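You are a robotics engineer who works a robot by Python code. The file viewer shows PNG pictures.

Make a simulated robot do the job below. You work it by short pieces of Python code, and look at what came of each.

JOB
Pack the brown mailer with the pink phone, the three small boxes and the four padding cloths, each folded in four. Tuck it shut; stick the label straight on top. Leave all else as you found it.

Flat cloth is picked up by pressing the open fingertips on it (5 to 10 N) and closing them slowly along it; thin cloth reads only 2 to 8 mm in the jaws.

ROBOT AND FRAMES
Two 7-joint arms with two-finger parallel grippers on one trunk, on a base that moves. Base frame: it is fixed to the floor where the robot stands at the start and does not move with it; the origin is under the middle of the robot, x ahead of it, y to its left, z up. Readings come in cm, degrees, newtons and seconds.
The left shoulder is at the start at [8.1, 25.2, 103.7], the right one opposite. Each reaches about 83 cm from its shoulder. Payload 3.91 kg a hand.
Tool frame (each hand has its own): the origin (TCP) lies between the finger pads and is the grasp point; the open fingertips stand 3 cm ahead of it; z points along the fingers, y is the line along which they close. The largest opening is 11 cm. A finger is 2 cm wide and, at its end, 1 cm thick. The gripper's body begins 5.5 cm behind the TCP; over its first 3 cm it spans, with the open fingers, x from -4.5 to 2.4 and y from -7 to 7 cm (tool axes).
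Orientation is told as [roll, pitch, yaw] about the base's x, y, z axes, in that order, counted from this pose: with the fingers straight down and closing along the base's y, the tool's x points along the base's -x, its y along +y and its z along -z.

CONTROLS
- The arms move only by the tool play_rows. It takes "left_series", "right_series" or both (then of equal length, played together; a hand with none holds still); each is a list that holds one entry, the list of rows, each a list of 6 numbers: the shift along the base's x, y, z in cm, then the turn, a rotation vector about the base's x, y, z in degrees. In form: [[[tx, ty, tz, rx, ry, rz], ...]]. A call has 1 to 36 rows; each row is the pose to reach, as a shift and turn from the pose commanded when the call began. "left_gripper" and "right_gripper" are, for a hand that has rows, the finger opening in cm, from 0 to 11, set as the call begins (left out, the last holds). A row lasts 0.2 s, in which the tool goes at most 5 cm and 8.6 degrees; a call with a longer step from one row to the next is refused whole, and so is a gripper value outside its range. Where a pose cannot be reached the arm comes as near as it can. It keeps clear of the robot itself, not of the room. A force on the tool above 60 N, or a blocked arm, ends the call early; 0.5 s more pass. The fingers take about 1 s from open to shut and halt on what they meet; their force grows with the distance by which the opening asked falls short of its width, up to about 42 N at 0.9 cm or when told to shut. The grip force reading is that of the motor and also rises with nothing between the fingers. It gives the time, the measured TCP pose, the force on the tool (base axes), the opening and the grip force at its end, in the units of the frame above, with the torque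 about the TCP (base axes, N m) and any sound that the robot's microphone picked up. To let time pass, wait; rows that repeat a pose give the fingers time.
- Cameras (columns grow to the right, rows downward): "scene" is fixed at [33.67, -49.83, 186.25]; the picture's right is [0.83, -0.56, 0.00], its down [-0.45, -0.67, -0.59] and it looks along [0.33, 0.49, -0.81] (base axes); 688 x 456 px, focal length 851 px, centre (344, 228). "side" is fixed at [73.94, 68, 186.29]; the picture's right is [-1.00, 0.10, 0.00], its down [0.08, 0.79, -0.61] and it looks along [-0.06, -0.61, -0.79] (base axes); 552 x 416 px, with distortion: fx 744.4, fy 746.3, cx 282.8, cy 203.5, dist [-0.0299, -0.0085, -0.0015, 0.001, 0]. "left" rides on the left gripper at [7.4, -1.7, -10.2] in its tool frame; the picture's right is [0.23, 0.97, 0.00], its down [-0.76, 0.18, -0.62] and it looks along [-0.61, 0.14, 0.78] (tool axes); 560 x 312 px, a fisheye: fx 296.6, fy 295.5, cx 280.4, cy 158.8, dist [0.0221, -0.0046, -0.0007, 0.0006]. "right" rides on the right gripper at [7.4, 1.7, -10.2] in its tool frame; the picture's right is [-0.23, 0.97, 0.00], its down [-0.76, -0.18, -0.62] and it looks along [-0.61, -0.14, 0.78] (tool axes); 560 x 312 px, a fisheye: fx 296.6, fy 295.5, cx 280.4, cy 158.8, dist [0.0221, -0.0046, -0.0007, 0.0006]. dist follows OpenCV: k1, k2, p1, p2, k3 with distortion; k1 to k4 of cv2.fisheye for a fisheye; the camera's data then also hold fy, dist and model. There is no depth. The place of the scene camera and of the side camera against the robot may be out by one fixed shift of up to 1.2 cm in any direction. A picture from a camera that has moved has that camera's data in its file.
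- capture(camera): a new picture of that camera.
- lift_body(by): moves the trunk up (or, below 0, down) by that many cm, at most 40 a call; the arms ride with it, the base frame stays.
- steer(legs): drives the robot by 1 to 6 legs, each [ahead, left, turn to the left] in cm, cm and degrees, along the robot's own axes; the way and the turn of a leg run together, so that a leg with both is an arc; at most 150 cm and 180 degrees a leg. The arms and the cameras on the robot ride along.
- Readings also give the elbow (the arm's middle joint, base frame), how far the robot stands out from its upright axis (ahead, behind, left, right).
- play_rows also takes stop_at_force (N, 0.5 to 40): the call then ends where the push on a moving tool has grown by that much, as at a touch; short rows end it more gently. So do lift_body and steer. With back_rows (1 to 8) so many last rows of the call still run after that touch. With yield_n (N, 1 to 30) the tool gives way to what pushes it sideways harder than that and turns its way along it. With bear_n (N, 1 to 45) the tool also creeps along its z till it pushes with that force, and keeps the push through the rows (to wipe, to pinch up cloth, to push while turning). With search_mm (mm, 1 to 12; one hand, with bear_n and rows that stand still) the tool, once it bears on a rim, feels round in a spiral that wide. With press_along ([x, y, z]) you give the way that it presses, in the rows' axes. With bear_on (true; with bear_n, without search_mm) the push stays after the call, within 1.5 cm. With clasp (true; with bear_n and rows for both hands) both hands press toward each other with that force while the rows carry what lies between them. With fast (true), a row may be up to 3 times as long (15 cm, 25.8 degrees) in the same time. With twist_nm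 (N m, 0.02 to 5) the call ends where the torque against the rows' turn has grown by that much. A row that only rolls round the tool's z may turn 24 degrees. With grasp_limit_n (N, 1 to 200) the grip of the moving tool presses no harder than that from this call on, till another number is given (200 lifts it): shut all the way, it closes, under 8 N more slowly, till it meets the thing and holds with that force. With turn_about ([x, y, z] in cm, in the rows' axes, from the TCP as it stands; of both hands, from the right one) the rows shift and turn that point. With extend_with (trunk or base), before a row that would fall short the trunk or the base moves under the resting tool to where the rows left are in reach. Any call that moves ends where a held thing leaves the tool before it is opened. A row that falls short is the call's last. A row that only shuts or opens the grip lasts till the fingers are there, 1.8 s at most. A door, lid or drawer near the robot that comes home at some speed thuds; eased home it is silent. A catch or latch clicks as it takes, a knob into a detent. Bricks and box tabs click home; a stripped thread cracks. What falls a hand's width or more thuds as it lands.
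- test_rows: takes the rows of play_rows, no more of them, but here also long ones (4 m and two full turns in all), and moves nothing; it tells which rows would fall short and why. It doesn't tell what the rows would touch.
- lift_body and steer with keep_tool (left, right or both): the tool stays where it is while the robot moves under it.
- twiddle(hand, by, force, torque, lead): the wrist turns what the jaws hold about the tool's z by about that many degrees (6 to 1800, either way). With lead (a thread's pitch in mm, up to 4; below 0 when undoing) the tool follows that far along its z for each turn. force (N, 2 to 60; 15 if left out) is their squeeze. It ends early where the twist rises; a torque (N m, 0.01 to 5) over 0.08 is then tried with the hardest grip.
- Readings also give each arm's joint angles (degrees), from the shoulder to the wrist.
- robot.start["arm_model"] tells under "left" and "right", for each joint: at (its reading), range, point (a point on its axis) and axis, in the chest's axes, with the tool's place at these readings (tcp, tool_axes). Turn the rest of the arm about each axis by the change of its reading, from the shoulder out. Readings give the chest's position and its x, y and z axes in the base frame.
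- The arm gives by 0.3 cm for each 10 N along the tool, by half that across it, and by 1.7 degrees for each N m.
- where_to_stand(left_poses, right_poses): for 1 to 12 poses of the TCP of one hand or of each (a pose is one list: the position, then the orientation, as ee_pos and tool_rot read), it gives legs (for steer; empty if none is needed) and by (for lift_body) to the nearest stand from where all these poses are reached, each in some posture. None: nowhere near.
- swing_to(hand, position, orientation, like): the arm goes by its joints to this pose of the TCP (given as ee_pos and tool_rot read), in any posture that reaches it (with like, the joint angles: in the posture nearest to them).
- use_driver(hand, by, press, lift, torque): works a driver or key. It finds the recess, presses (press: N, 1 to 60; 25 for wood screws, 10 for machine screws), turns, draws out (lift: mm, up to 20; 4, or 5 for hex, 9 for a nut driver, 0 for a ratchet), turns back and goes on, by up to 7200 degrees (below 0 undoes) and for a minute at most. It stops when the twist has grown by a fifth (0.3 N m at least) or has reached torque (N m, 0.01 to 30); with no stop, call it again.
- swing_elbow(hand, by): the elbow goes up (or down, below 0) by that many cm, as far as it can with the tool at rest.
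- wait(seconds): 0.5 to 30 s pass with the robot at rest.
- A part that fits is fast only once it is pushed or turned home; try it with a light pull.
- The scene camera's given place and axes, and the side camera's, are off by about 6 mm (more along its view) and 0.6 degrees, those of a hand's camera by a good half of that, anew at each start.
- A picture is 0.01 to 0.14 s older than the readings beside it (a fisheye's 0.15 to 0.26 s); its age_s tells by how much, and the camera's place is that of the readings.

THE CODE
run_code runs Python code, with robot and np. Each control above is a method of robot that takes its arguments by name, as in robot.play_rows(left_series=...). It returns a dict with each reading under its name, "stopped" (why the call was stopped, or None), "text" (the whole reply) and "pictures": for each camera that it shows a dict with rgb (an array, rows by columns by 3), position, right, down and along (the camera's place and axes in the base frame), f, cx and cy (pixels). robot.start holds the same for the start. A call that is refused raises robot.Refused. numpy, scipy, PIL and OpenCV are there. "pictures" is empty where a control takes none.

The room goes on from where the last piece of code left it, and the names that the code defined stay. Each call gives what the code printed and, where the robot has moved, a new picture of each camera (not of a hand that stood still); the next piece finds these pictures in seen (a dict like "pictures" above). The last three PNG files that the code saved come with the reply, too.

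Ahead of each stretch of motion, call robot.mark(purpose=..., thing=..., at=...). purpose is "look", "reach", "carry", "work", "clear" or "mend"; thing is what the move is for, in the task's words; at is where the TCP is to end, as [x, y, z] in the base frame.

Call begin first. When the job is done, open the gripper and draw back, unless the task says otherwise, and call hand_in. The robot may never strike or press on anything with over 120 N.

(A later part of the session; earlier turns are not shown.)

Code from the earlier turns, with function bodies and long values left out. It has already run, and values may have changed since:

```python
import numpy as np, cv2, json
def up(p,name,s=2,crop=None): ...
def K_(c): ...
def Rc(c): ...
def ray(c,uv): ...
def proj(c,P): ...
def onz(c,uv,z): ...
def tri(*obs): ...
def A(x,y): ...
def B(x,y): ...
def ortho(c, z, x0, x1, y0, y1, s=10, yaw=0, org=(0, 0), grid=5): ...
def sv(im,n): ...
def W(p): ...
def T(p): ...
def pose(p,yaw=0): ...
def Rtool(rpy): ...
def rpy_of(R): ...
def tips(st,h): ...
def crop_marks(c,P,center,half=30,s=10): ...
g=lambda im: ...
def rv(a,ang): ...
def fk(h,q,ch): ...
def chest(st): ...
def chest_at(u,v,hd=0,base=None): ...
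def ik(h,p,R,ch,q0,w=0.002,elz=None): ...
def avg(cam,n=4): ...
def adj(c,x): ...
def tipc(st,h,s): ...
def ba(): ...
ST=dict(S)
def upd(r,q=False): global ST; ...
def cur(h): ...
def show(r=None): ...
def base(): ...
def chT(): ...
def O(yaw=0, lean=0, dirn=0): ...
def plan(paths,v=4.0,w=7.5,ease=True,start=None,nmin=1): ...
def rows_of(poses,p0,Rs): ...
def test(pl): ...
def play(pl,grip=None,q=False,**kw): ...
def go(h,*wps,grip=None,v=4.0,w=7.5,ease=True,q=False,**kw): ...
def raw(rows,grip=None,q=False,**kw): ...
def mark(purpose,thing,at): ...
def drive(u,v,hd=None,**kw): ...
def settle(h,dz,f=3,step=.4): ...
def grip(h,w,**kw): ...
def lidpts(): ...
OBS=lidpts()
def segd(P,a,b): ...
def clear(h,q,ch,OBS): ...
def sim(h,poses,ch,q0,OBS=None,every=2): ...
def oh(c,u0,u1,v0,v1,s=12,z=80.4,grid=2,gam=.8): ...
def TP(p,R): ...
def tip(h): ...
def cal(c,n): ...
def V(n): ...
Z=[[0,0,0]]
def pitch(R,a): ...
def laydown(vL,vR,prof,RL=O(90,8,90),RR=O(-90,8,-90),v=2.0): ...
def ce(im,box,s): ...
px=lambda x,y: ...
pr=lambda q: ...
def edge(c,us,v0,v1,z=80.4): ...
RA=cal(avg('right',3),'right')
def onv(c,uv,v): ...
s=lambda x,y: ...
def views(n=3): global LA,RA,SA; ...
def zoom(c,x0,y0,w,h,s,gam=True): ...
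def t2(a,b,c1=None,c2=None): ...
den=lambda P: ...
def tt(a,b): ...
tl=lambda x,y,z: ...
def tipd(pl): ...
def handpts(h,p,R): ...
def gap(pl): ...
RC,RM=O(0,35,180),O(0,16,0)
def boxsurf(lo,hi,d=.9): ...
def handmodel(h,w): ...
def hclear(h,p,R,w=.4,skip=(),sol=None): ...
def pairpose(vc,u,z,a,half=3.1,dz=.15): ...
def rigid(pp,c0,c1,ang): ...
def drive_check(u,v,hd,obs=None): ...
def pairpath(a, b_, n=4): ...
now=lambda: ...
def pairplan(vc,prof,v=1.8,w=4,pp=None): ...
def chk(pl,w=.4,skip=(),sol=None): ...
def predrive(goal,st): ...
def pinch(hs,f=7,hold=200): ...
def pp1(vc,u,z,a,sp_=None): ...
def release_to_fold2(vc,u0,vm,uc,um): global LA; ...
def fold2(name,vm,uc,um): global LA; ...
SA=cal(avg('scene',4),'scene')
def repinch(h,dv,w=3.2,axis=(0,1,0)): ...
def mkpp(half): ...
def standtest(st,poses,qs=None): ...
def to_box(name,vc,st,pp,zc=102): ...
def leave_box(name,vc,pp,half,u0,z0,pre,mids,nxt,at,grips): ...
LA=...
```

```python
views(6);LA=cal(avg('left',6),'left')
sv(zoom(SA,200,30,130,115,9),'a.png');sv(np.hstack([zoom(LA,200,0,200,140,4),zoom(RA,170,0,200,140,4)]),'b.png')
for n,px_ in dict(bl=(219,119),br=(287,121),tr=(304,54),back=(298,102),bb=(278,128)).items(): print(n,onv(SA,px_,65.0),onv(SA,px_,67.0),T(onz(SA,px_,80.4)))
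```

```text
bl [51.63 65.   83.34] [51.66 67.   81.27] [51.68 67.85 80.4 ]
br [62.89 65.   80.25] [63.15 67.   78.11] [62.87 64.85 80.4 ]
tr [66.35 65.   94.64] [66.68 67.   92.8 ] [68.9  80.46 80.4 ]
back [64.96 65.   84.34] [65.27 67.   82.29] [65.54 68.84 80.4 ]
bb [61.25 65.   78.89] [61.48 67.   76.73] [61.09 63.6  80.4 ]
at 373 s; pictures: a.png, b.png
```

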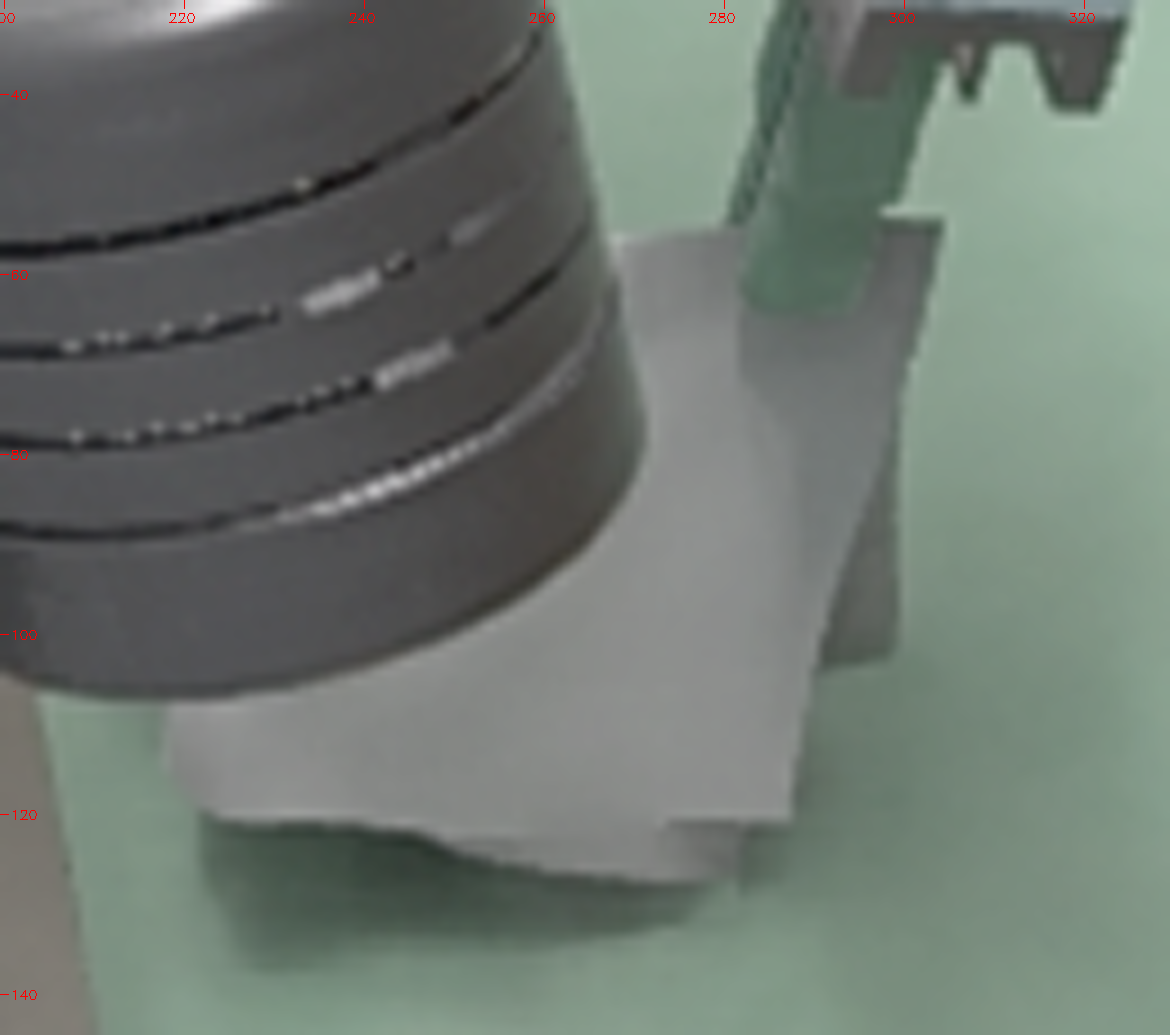

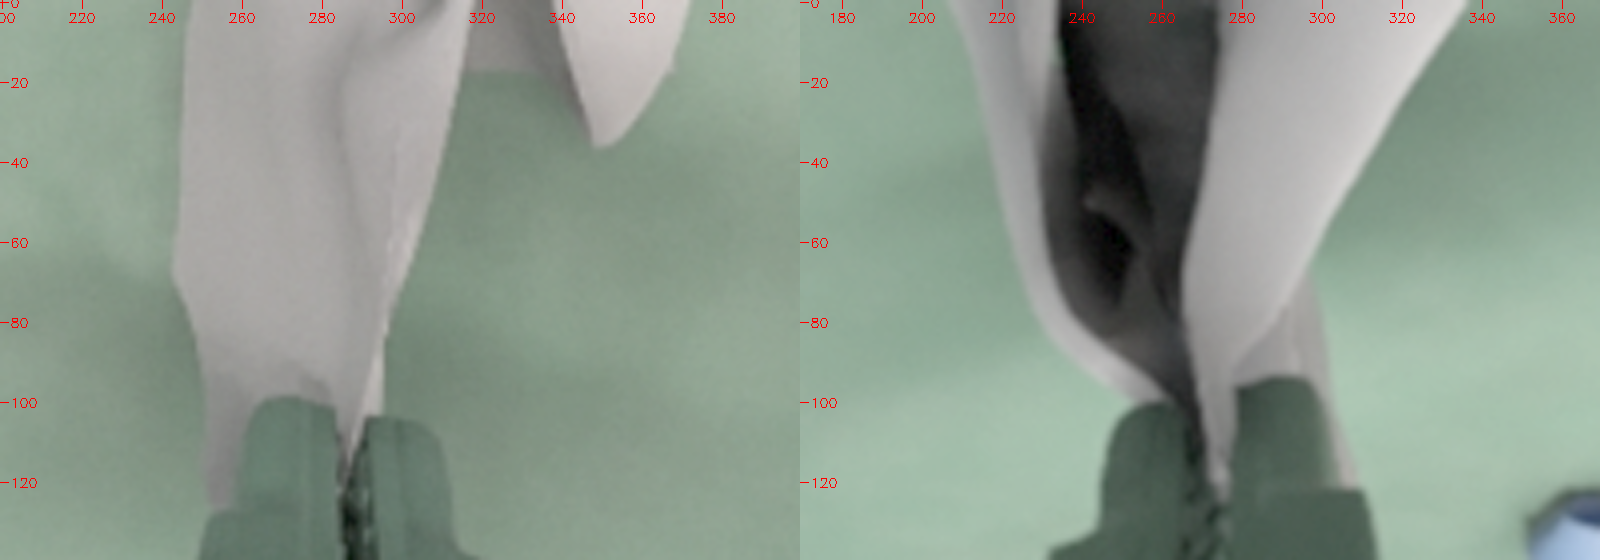

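```python
half=np.linalg.norm(tip('left')-tip('right'))/2;print(half)
mark('carry','grey cloth',TP([60.65,65.8,98.5],RC)[0])
pl=plan({'left':[TP([67.5,65.8,98.3],RM)],'right':[TP([60.65,65.8,98.5],RC)]},v=1.6)
if 'every row' in test(pl): play(pl,q=True)
views(6);LA=cal(avg('left',6),'left')
sv(zoom(SA,220,0,130,125,8),'a.png');sv(np.hstack([zoom(LA,200,0,200,140,4),zoom(RA,170,0,200,140,4)]),'b.png')
```

```text
3.4686548756694267
6 rows: every row is in reach
at 375 s; pictures: scene, right, left, side, a.png, b.png
```

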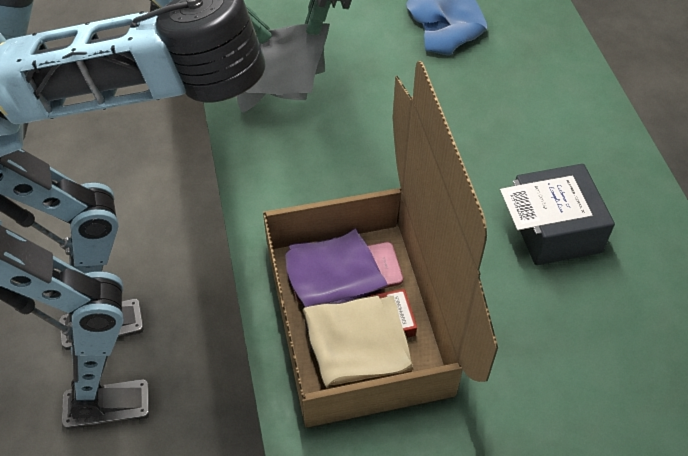

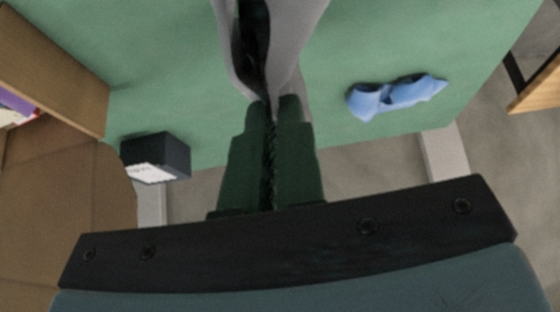

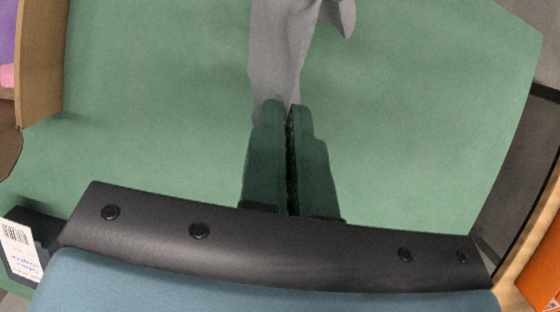

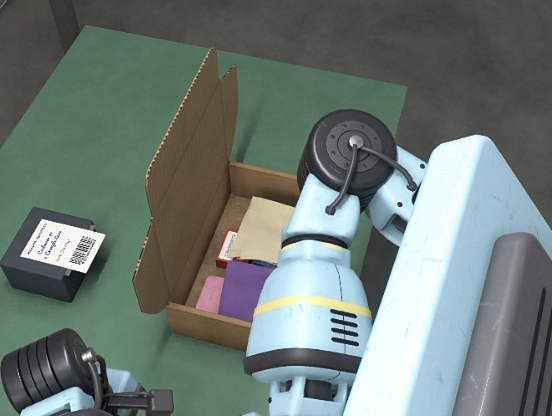

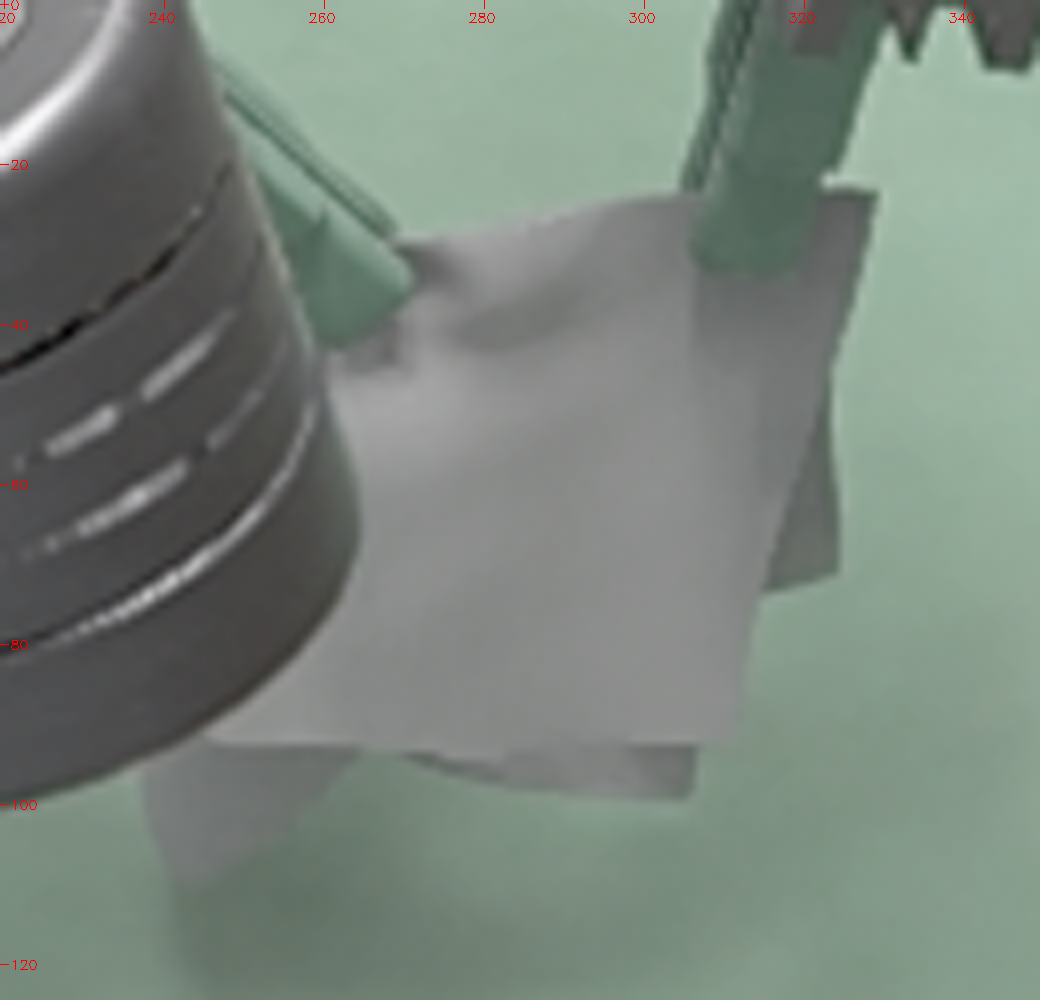

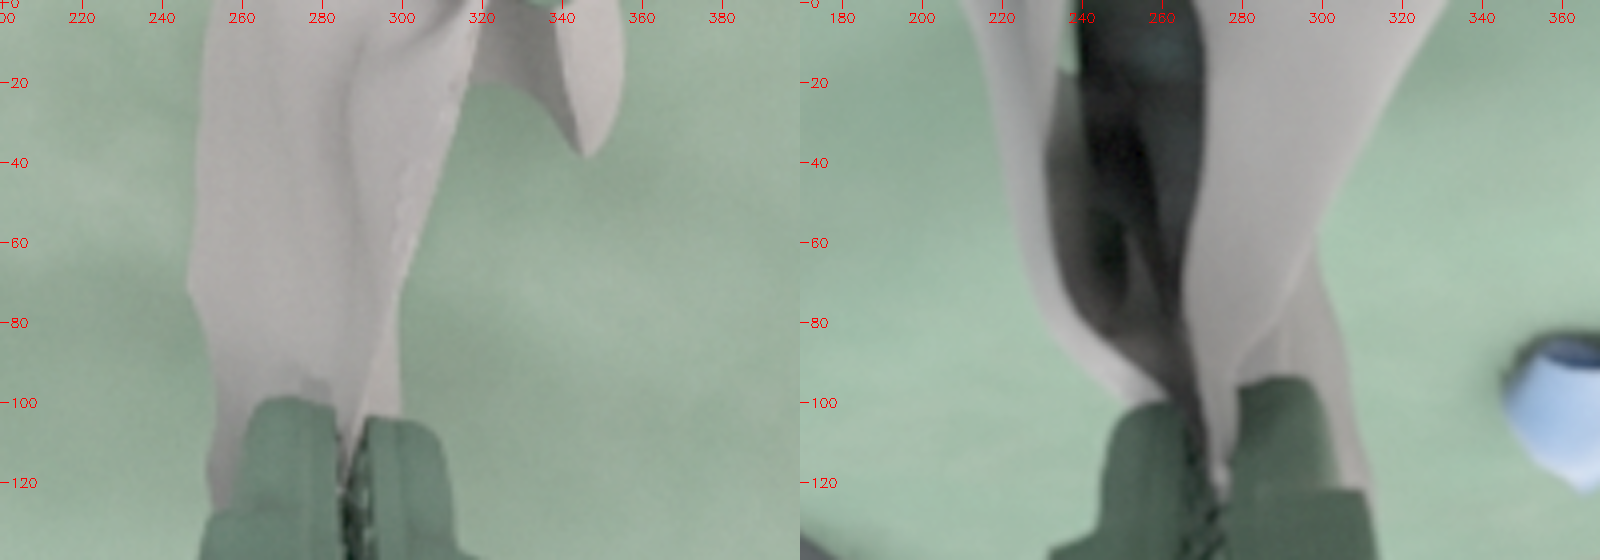

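```python
P0=now();OFF=tip('left')-tip('right');print(OFF)
def pq(c,psi,th,a=0,dl=0):
    D=rv([0,1,0],np.radians(a))@rv([0,0,1],np.radians(psi))@rv([0,1,0],np.radians(th))
    DL=rv([0,1,0],np.radians(a))@rv([0,0,1],np.radians(psi))@rv([0,1,0],np.radians(th-dl))
    return {'left':TP(np.array(c)+D@OFF,DL@RM),'right':TP(c,D@RC)}
for v_ in (65,67,69): print(onv(SA,(243,111),v_),onv(SA,(312,92),v_),onv(SA,(306,99),v_),onv(SA,(324,71),v_))
for c,psi,th,dl in [((58,66,101),50,40,5),((60,68,101),55,40,8),((62,66,101),60,40,8)]:
    pl=plan(pairpath(now(),pq(c,psi,th,0,dl)),v=2.5,w=6);print(c,psi,th);test(pl);print(min(gap(pl)),min(tipd(pl)),max(tipd(pl)))
    for h in pl: sim(h,pl[h],chT(),ST[h+'_joint angles'],OBS,every=50)
```

```text
[ 6.87 -0.01 -0.13]
[55.72 65.   84.3 ] [67.39 65.   86.12] [66.33 65.   84.73] [69.49 65.   90.38]
[55.84 67.   82.25] [67.74 67.   84.11] [66.66 67.   82.69] [69.88 67.   88.45]
[55.96 69.   80.2 ] [68.09 69.   82.1 ] [66.99 69.   80.65] [70.27 69.   86.53]
(58, 66, 101) 50 40
13 rows: every row is in reach
2.4 6.9 6.9
0 [ 68.2  66.1 101.1] err 0.0 [ 123   -5  -99   49  -63   97 -124] ('hand', np.float64(13.3), array([ 53.32,  89.49, 119.8 ]))
12 [62.8 71.7 98.4] err 0.0 [111  24 -93  79 -42  75 -85] ('hand', np.float64(23.9), array([ 52.27, 106.33, 113.27]))
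0 [ 58.8  65.8 101. ] err 0.0 [ 132   21 -103  125 -114   84  -75] ('elb', np.float64(18.2), array([ 51.27,  35.77, 124.13]))
12 [ 58.2  66.2 104. ] err 0.0 [ 129   18  -94  101  -74   92 -148] ('elb', np.float64(17.3), array([ 51.93,  37.48, 123.4 ]))
(60, 68, 101) 55 40
13 rows: every row is in reach
1.6 6.9 6.9
0 [ 68.3  66.2 101.1] err 0.0 [ 123   -5  -99   49  -63   97 -124] ('hand', np.float64(13.4), array([ 53.33,  89.57, 119.82]))
12 [64.3 74.1 98.5] err 0.0 [113  28 -94  80 -43  73 -82] ('hand', np.float64(26.3), array([ 51.59, 108.27, 114.16]))
0 [ 58.9  65.8 101. ] err 0.0 [ 132   21 -103  125 -114   84  -75] ('elb', np.float64(18.1), array([ 51.28,  35.82, 124.13]))
12 [ 60.1  68.2 104. ] err 0.0 [ 129   14  -94   94  -75   93 -156] ('elb', np.float64(16.8), array([ 52.47,  39.94, 123.19]))
(62, 66, 101) 60 40
14 rows: every row is in reach
1.6 6.8 6.9
0 [ 68.3  66.1 101.1] err 0.0 [ 123   -5  -99   49  -63   97 -124] ('hand', np.float64(13.3), array([ 53.31,  89.45, 119.82]))
13 [65.7 72.4 98.5] err 0.0 [113  26 -94  79 -44  70 -78] ('hand', np.float64(25.1), array([ 51.98, 107.27, 114.05]))
0 [ 59.   65.8 101. ] err 0.0 [ 132   21 -103  125 -114   83  -75] ('elb', np.float64(18.2), array([ 51.26,  35.73, 124.12]))
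13 [ 62.1  66.2 104. ] err 0.0 [ 129   16  -95   92  -75   93 -165] ('elb', np.float64(17.0), array([ 52.23,  38.72, 123.28]))
at 375 s; pictures: scene, side
```

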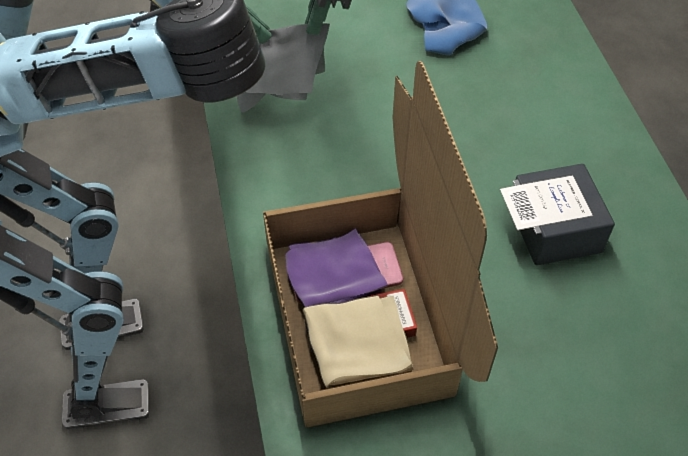

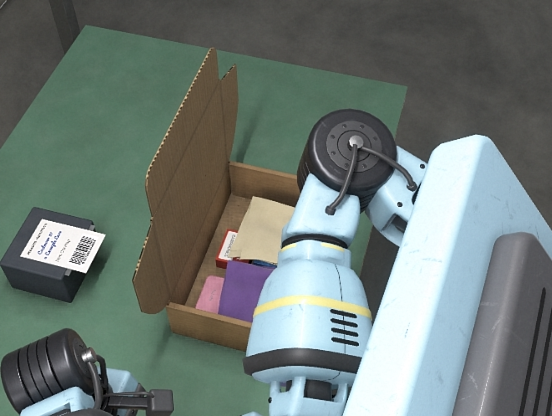

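```python
tg=pq((62,66,101),52,42,0,3)
pl=plan(pairpath(now(),tg),v=2.5,w=6);print(min(gap(pl)))
mark('mend','grey cloth',tg['right'][0])
if 'every row' in test(pl) and min(gap(pl))>2: play(pl)
views(6);LA=cal(avg('left',6),'left')
sv(zoom(SA,220,0,130,125,8),'a.png');sv(np.hstack([zoom(LA,180,0,240,180,3),zoom(RA,150,0,240,180,3)]),'b.png')
```

```text
3.0
13 rows: every row is in reach
t 378.5 stopped: None
  > left joints allow a turn about the tool's z of: [90.0, -290.0]
  > right joints allow a turn about the tool's z of: [360.0, -10.0]
l [66.61 71.96 97.99] [-0.5 54.9 51.4] F [ 0.9  1.3 -0.8] w 0.23 g 25.3 el [ 53. 104. 112.] q [108  20 -91  66 -39  80 -90]
r [ 62.21  66.34 103.96] [-0.2  6.9 51.7] F [-0.1 -0.6  0.8] w 0.36 g 10.9 el [ 52.  39. 124.] q [ 129   15  -96   90  -74   94 -158]
at 379 s; pictures: scene, right, left, side, a.png, b.png
```

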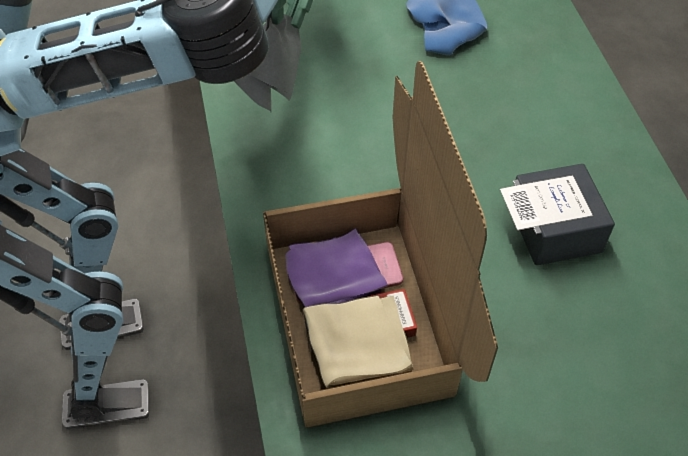

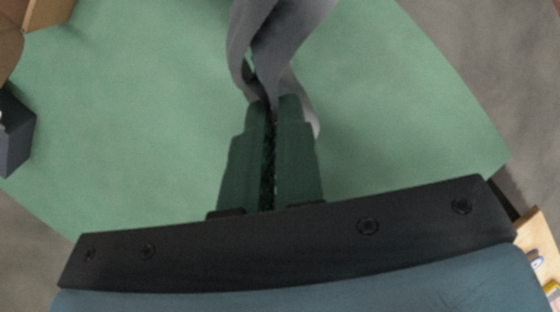

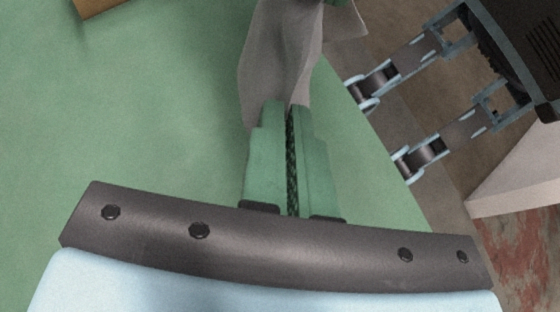

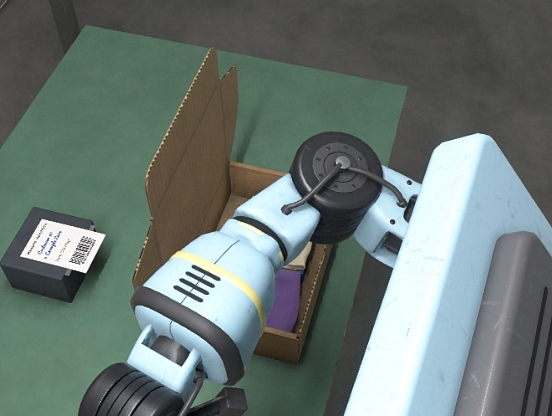

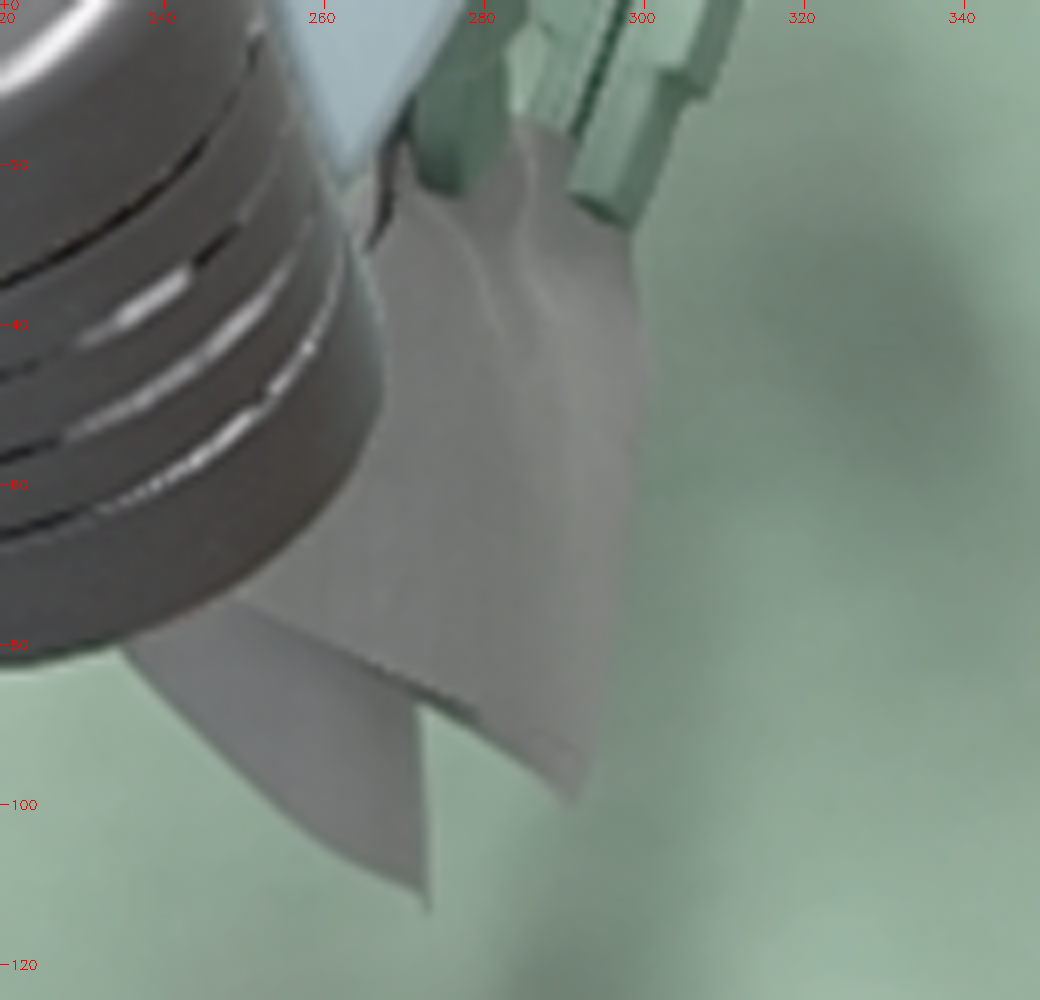

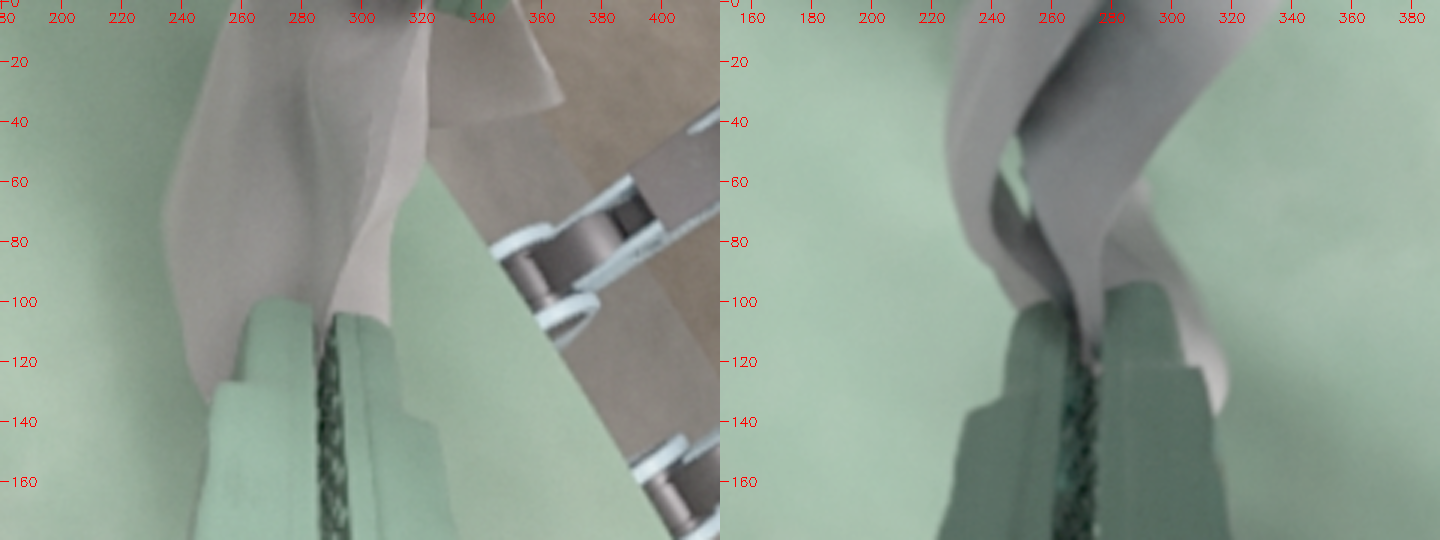

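```python
def onplane(c,px_,p0,n):
    o=np.array(c['position'],float);d=ray(c,px_);d=d[1] if isinstance(d,tuple) else d
    p0=W(p0);n=W(n);return T(o+d*((p0-o)@n)/(d@n))
n_=np.array([np.sin(np.radians(52)),-np.cos(np.radians(52)),0])
for off in(-1,0,1):
    print(off,[onplane(SA,p,tip('right')+off*n_,n_) for p in((273,113),(291,100))])
print(tip('left'),tip('right'))
for p in((273,113),(291,100)): print(t2((367,34),p,LA,SA))
for P in ([61.5,65,85.5],[64.5,68,86],[62,66,86]): print(proj(LA,W(P)),proj(RA,W(P)))
```

```text
-1 [array([60.75, 66.08, 81.58]), array([64.66, 71.08, 78.87])]
0 [array([60.55, 64.2 , 83.54]), array([64.39, 69.11, 80.88])]
1 [array([60.35, 62.31, 85.5 ]), array([64.11, 67.13, 82.89])]
[65.1  70.02 96.27] [ 62.    66.05 100.98]
(array([56.6, 62.5, 90.2]), np.float64(4.87))
(array([59.2, 63.3, 92.2]), np.float64(5.47))
[268.32 104.64] [276.58  42.73]
[255.93 144.21] [281.11  84.66]
[269.69 113.33] [281.26  53.77]
at 379 s; pictures: none, as the robot has not moved
```

```python
WP=[((64,27,107),100,45,-10),((69.5,27,102),105,46,-25),((70.3,27,99),105,46,-29),((68,24.3,97.6),105,41,-29),((65,20.6,94.3),100,27,-26),((62.3,17.7,90.2),94,11,-21),((60.7,16.2,87.5),90,0,-16)]
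K=np.array([71.7,26.3,85.2])
PS=[pq(*w,dl=3*w[2]/45) for w in WP]
for p in PS:
    tl_={h:p[h][0]+3*p[h][1][:,2] for h in p}
    print(tl_['left'],[round(np.linalg.norm(tl_[h]-K),1) for h in p],[hclear(h,*p[h]) for h in p],gap({h:[p[h]] for h in p}))
for st in [(17,-2,35),(18,16,30),(17,8,30),(18,5,25),(16,10,20),(20,10,15),(18,20,10)]: standtest(st,PS)
```

```text
[ 64.05  31.7  101.99] [np.float64(19.2), np.float64(23.1)] [(7.0, 'wings'), (6.6, 'lid')] [3.0]
[70.53 31.52 96.93] [np.float64(12.9), np.float64(17.0)] [(2.2, 'wings'), (3.8, 'lid')] [2.9]
[71.68 31.52 94.02] [np.float64(10.2), np.float64(13.9)] [(1.3, 'wings'), (3.8, 'lid')] [2.9]
[69.08 29.23 92.94] [np.float64(8.7), np.float64(13.1)] [(3.0, 'leftw'), (5.8, 'lid')] [3.0]
[65.48 26.57 90.94] [np.float64(8.5), np.float64(12.7)] [(3.2, 'front'), (7.7, 'wings')] [3.3]
[62.38 24.4  88.7 ] [np.float64(10.1), np.float64(13.7)] [(3.8, 'front'), (4.7, 'rightw')] [3.6]
[60.74 23.07 87.38] [np.float64(11.6), np.float64(15.1)] [(2.8, 'front'), (1.6, 'rightw')] [3.8]
(17, -2, 35) {'left': (np.float64(0.0), 'j2', 31, 0.6), 'right': (np.float64(3.5), 'j7', 0, 4.8)}
(18, 16, 30) {'left': (np.float64(0.0), 'j2', 25, 0.6), 'right': (np.float64(1.7), 'j4', 0, 3.5)}
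(17, 8, 30) {'left': (np.float64(0.0), 'j2', 35, 0.6), 'right': (np.float64(1.8), 'j7', 0, 3.7)}
(18, 5, 25) {'left': (np.float64(0.0), 'j4', 36, 0.6), 'right': (np.float64(3.4), 'j7', 0, 4.7)}
(16, 10, 20) {'left': (np.float64(0.0), 'j4', 36, 0.6), 'right': (np.float64(4.4), 'j7', 0, 5.2)}
(20, 10, 15) {'left': (np.float64(0.0), 'j4', 22, 0.6), 'right': (np.float64(3.6), 'j7', 0, 4.8)}
(18, 20, 10) {'left': (np.float64(0.0), 'j4', 25, 0.6), 'right': (np.float64(4.5), 'j7', 0, 4.8)}
at 379 s; pictures: none, as the robot has not moved
```

```python
WP=[((64,27,107),92,45,-12),((68.3,27,102),97,46,-28),((69.2,27,99),97,46,-31),((67.3,24.3,97.6),97,41,-30),((64.6,20.6,94.3),95,27,-26),((62.2,17.8,90.2),92,11,-21),((60.7,16.4,87.6),90,0,-16)]
PS=[pq(*w,dl=3*w[2]/45) for w in WP]
for p in PS:
    tl_={h:p[h][0]+3*p[h][1][:,2] for h in p}
    print(tl_['left'],[round(np.linalg.norm(tl_[h]-K),1) for h in p],[hclear(h,*p[h]) for h in p],gap({h:[p[h]] for h in p}))
qs={h:ST[h+'_joint angles'] for h in('left','right')}
for st in [(17,-2,35),(18,-5,42),(20,-8,48),(20,-2,45),(18,-10,45),(22,-12,55),(17,0,42),(15,-4,40)]: standtest(st,PS,qs)
```

```text
[ 64.87  31.76 102.13] [np.float64(19.1), np.float64(23.1)] [(5.1, 'wings'), (6.9, 'lid')] [3.0]
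[70.16 31.65 97.3 ] [np.float64(13.3), np.float64(17.2)] [(1.6, 'wings'), (5.5, 'lid')] [2.9]
[71.31 31.65 94.4 ] [np.float64(10.6), np.float64(14.0)] [(0.7, 'wings'), (5.1, 'wings')] [2.9]
[69.07 29.36 93.31] [np.float64(9.1), np.float64(13.3)] [(3.2, 'wings'), (6.8, 'lid')] [3.0]
[65.55 26.64 91.17] [np.float64(8.6), np.float64(12.9)] [(3.9, 'front'), (8.3, 'lid')] [3.3]
[62.5  24.51 88.78] [np.float64(10.0), np.float64(13.7)] [(3.8, 'front'), (4.8, 'rightw')] [3.6]
[60.74 23.27 87.48] [np.float64(11.6), np.float64(15.0)] [(2.9, 'front'), (1.8, 'rightw')] [3.8]
(17, -2, 35) {'left': (np.float64(0.0), 'j4', 19, 0.0), 'right': (np.float64(0.3), 'j7', 0, 4.9)}
(18, -5, 42) {'left': (np.float64(2.8), 'j4', 8, 2.1), 'right': (np.float64(0.0), 'j7', 2, 4.9)}
(20, -8, 48) {'left': (np.float64(4.9), 'j4', 8, 3.5), 'right': (np.float64(0.0), 'j7', 7, 4.9)}
(20, -2, 45) {'left': (np.float64(1.3), 'j4', 8, 0.9), 'right': (np.float64(0.0), 'j4', 1, 4.9)}
(18, -10, 45) {'left': (np.float64(6.1), 'j4', 8, 4.5), 'right': (np.float64(0.4), 'j7', 0, 4.9)}
(22, -12, 55) {'left': (np.float64(8.1), 'j4', 8, 6.0), 'right': (np.float64(0.0), 'j4', 7, 4.9)}
(17, 0, 42) {'left': (np.float64(1.7), 'j4', 8, 1.2), 'right': (np.float64(0.0), 'j4', 4, 4.9)}
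(15, -4, 40) {'left': (np.float64(3.9), 'j4', 8, 2.8), 'right': (np.float64(0.7), 'j7', 0, 4.9)}
at 379 s; pictures: none, as the robot has not moved
```

```python
def pq(c,psi,th,a=0,dl=0,dr=0):
    f=lambda ps,t:rv([0,1,0],np.radians(a))@rv([0,0,1],np.radians(ps))@rv([0,1,0],np.radians(t))
    return {'left':TP(np.array(c)+f(psi,th)@OFF,f(psi-dr*.3,th-dl)@RM),'right':TP(c,f(psi-dr,th)@RC)}
WP=[((63,27,107),100,45,-12,3,22),((68,27,102),110,46,-27,3,28),((69,27,99),112,46,-30,3,30),((67.3,24.3,97.6),110,41,-29,3,27),((64.6,20.6,94.3),102,27,-26,2,16),((62.2,17.8,90.2),94,11,-21,1,5),((60.7,16.4,87.6),90,0,-16,0,0)]
PS=[pq(*w) for w in WP]
for p in PS:
    tl_={h:p[h][0]+3*p[h][1][:,2] for h in p}
    print(tl_['left'],[round(np.linalg.norm(tl_[h]-K),1) for h in p],[hclear(h,*p[h]) for h in p],gap({h:[p[h]] for h in p}))
for st in [(17,-2,35),(17,2,35),(16,2,38),(17,6,33)]: standtest(st,PS,qs)
```

```text
[ 63.23  31.7  101.99] [np.float64(19.6), np.float64(23.5)] [(6.9, 'wings'), (7.1, 'lid')] [2.9]
[68.86 31.4  96.8 ] [np.float64(13.0), np.float64(17.2)] [(3.5, 'wings'), (4.8, 'lid')] [3.1]
[70.   31.34 93.77] [np.float64(10.1), np.float64(14.1)] [(2.8, 'wings'), (4.3, 'lid')] [3.1]
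[68.01 29.09 92.73] [np.float64(8.8), np.float64(13.3)] [(3.0, 'leftw'), (6.1, 'lid')] [3.0]
[64.89 26.53 90.85] [np.float64(8.9), np.float64(12.9)] [(3.2, 'front'), (8.8, 'lid')] [3.1]
[62.28 24.5  88.7 ] [np.float64(10.2), np.float64(13.7)] [(3.8, 'front'), (4.9, 'rightw')] [3.5]
[60.74 23.27 87.48] [np.float64(11.6), np.float64(15.0)] [(2.9, 'front'), (1.8, 'rightw')] [3.8]
(17, -2, 35) {'left': (np.float64(0.0), 'j3', 30, 1.8), 'right': (np.float64(0.0), 'j7', 12, 3.7)}
(17, 2, 35) {'left': (np.float64(0.0), 'j3', 27, 1.8), 'right': (np.float64(0.0), 'j4', 7, 3.7)}
(16, 2, 38) {'left': (np.float64(0.0), 'j2', 25, 1.8), 'right': (np.float64(0.0), 'j4', 6, 3.7)}
(17, 6, 33) {'left': (np.float64(0.0), 'j3', 25, 1.8), 'right': (np.float64(0.0), 'j4', 4, 3.7)}
at 379 s; pictures: none, as the robot has not moved
```

```python
st=(17,-2,35)
pre=predrive(PS[0],st);print({h:pre[h][0] for h in pre})
pl=plan(pairpath(now(),pre),v=2.5,w=6);print(min(tipd(pl)),max(tipd(pl)),min(gap(pl)));chk(pl)
mark('carry','grey cloth',PS[-1]['right'][0])
if 'every row' in test(pl):
    play(pl,q=True)
    if drive_check(*st)>1.5: drive(*st)
views(4);sv(zoom(SA,260,150,200,200,5),'a.png')
```

```text
{'left': array([ 72.68,  73.55, 103.52]), 'right': array([ 68.59,  68.2 , 109.91])}
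6.9 6.9 2.9
left min clearance (15.8, 'table') row 0 of 6 last (20.7, 'table')
right min clearance (17.5, 'wings') row 0 of 6 last (19.9, 'wings')
6 rows: every row is in reach
drive clearance [15.1 11.7  9.2  6.1  6.2]
t 387.4 stopped: None
l [ 62.63  34.63 103.53] [-22.8  57.   74.7] F [-0.2  1.5 -1. ] w 0.23 g 26.0 el [ 29.  48. 113.] q [111  21 -86  56 -35  80 -98]
r [ 62.44  27.88 109.95] [-11.7   6.9  76.9] F [ 0.1 -0.5  0.8] w 0.36 g 10.6 el [ 62.   0. 127.] q [ 136    3  -99   69  -76  101 -159]
base (array([17.45, -1.79]), 35.5) [70.0, 28.0, 41.0, 31.0]
at 388 s; pictures: scene, right, left, side, a.png
```

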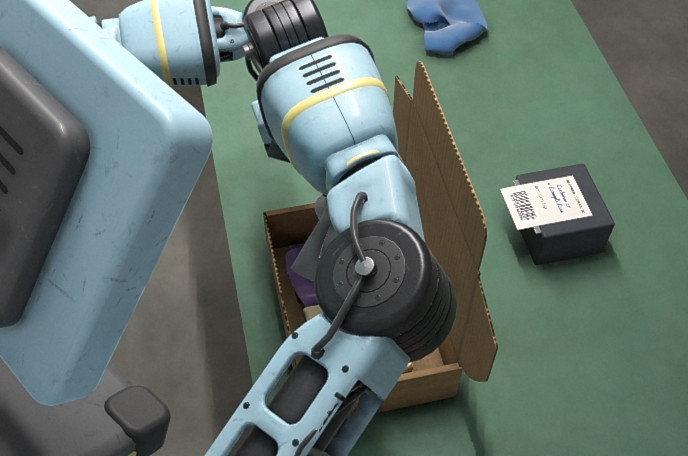

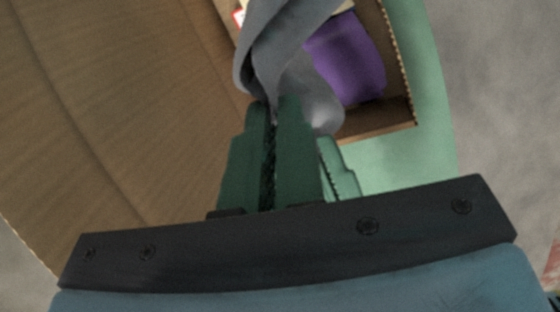

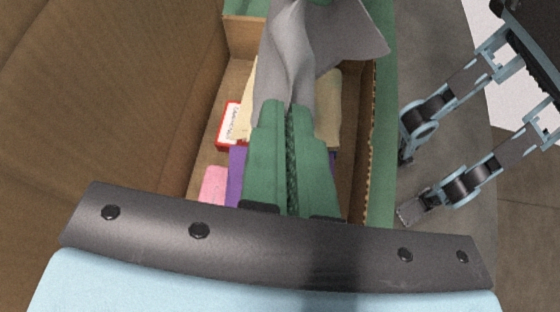

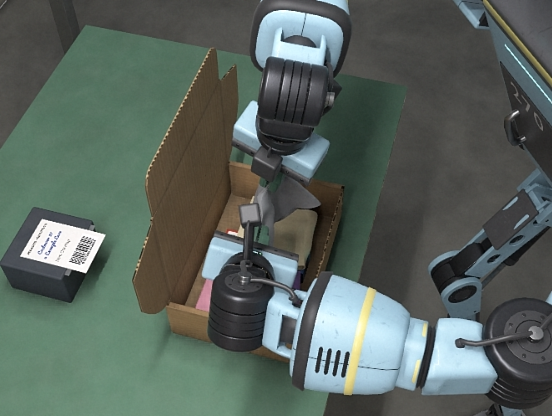

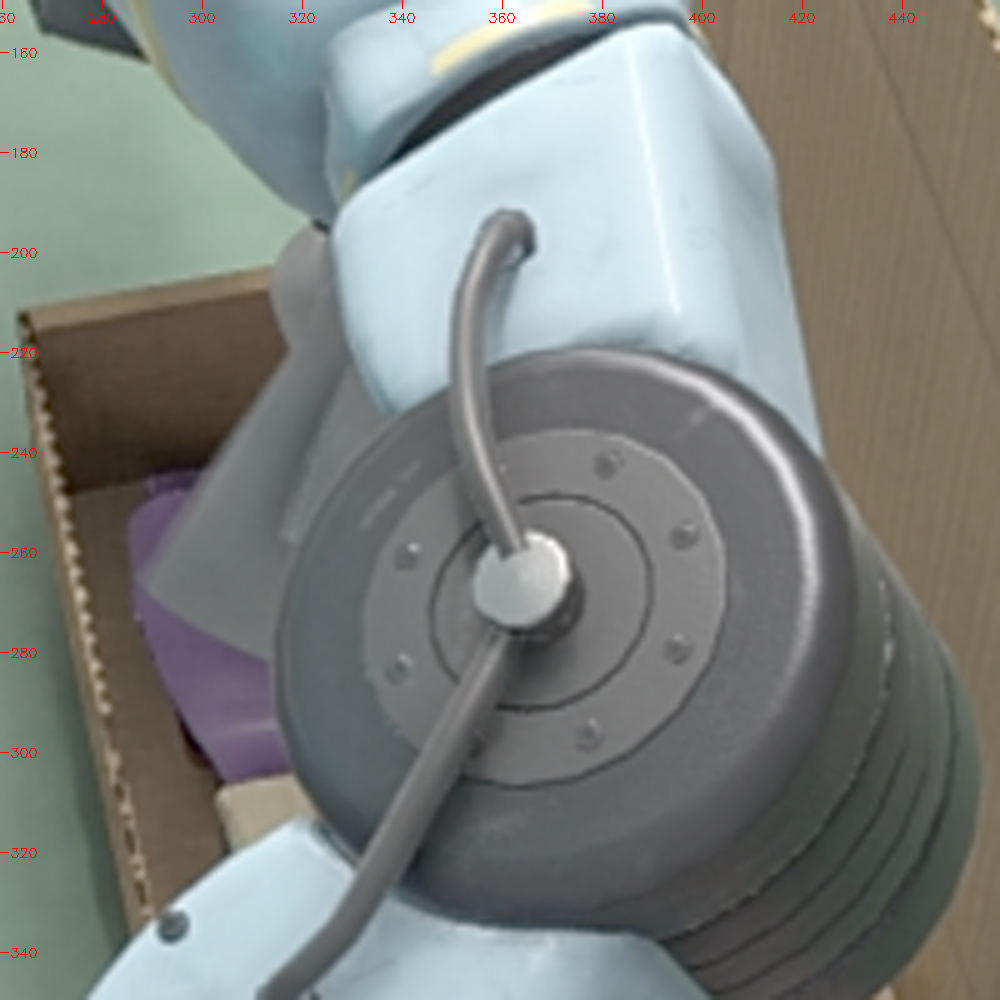

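```python
LA=cal(avg('left',5),'left');DA=cal(avg('side',6),'side')
print(t2((391,53),(288,268),LA,SA),t2((391,53),(319,203),LA,DA),t2((288,268),(319,203),SA,DA))
print(tip('left'),tip('right'))
sv(zoom(DA,220,140,130,130,7),'a.png');sv(np.hstack([zoom(LA,200,0,220,180,4),zoom(RA,190,0,200,180,4)]),'b.png')
```

```text
(array([56.4, 23.2, 98.9]), np.float64(0.22)) (array([56.8, 23.2, 99.2]), np.float64(0.18)) (array([56.5, 23. , 99.2]), np.float64(0.32))
[ 63.13  32.09 102.02] [ 62.96  27.4  107.03]
at 390 s; pictures: a.png, b.png
```

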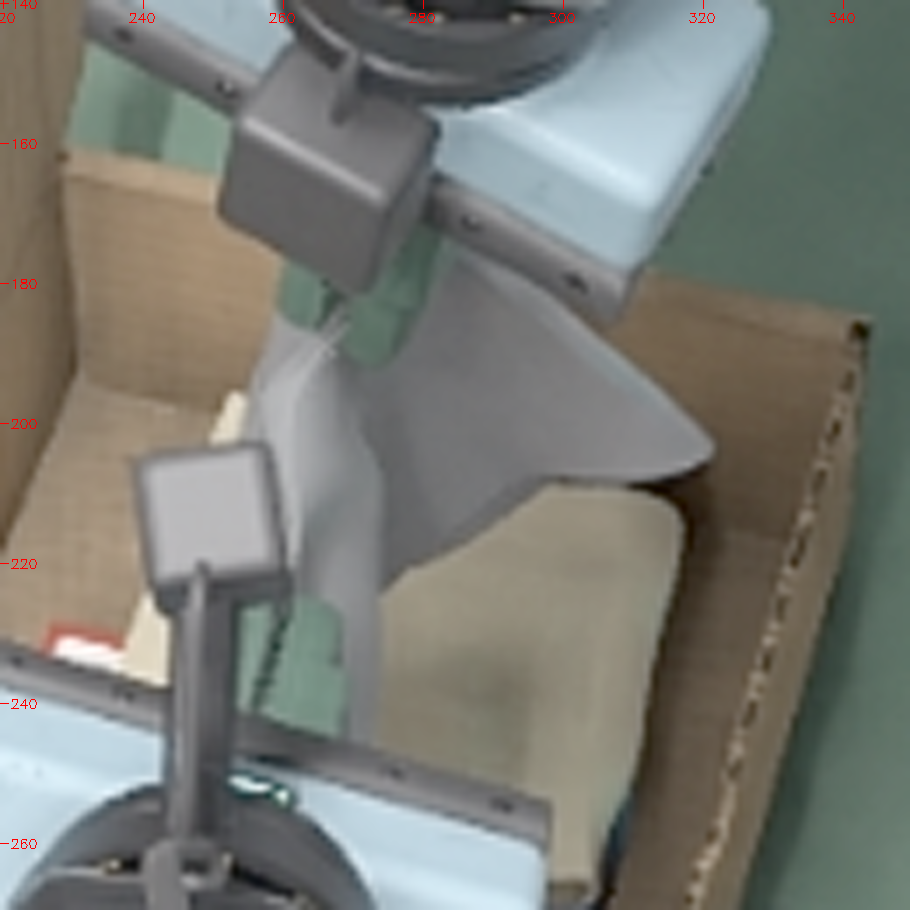

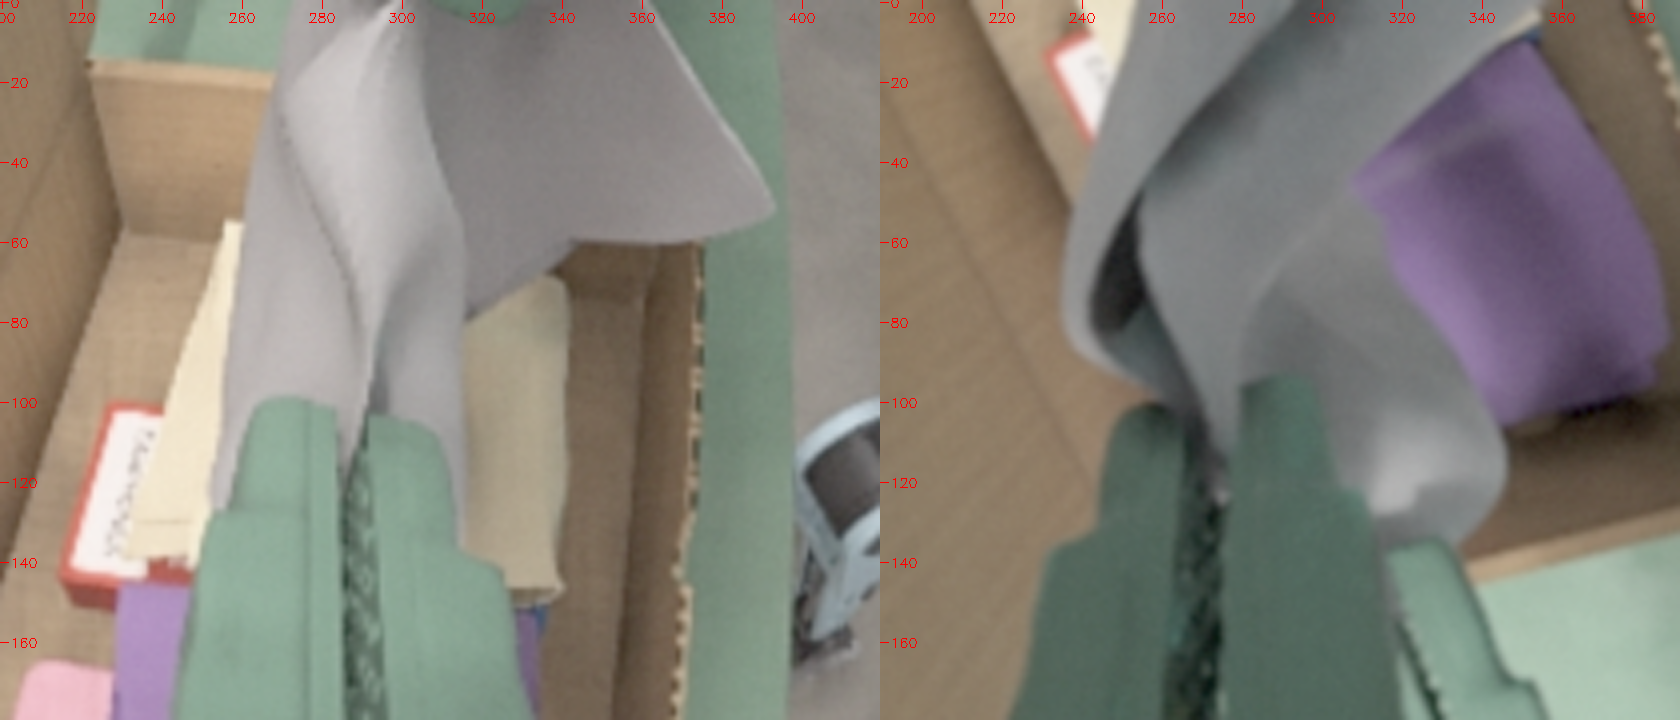

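```python
WP=[((68.3,27.5,102.5),110,46,-28,3,28),((69.6,27.5,99.6),112,46,-32,3,30),((69,26.3,98.4),110,42,-32,3,27),((68.8,22.3,98.1),101,25,-32,2,14),((68.2,18.9,96.5),94,11,-31,1,4)]
PS=[pq(*w) for w in WP]
pl=plan({h:[p[h] for p in PS] for h in('left','right')},v=1.8,w=4.5)
chk(pl);print(min(gap(pl)),min(tipd(pl)),max(tipd(pl)))
if 'every row' in test(pl) and min(hclear(h,p,R)[0] for h in pl for p,R in pl[h])>1.3: play(pl)
views(3);LA=cal(avg('left',3),'left');DA=cal(avg('side',4),'side')
sv(zoom(DA,200,140,150,130,6),'a.png');sv(np.hstack([zoom(LA,200,0,220,180,4),zoom(RA,190,0,200,180,4)]),'b.png')
```

```text
left min clearance (2.2, 'wings') row 6 of 17 last (5.0, 'wings')
right min clearance (4.1, 'lid') row 6 of 17 last (5.2, 'wings')
2.9 6.8 7.0
17 rows: every row is in reach
t 394.0 stopped: None
  > left joints allow a turn about the tool's z of: [100.0, -300.0]
  > right joints allow a turn about the tool's z of: [360.0, -50.0]
l [67.13 26.94 97.25] [-34.2  23.4  78.2] F [ 0.5  1.3 -0.5] w 0.23 g 25.8 el [ 30.  47. 119.] q [ 122   17 -108   82  -64   36  -76]
r [66.82 17.62 98.81] [-33.1 -20.3 102.8] F [-0.3  1.6  0.1] w 0.36 g 10.7 el [ 69. -17. 124.] q [ 134   35 -116  123 -125   67 -143]
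at 394 s; pictures: scene, right, left, side, a.png, b.png
```

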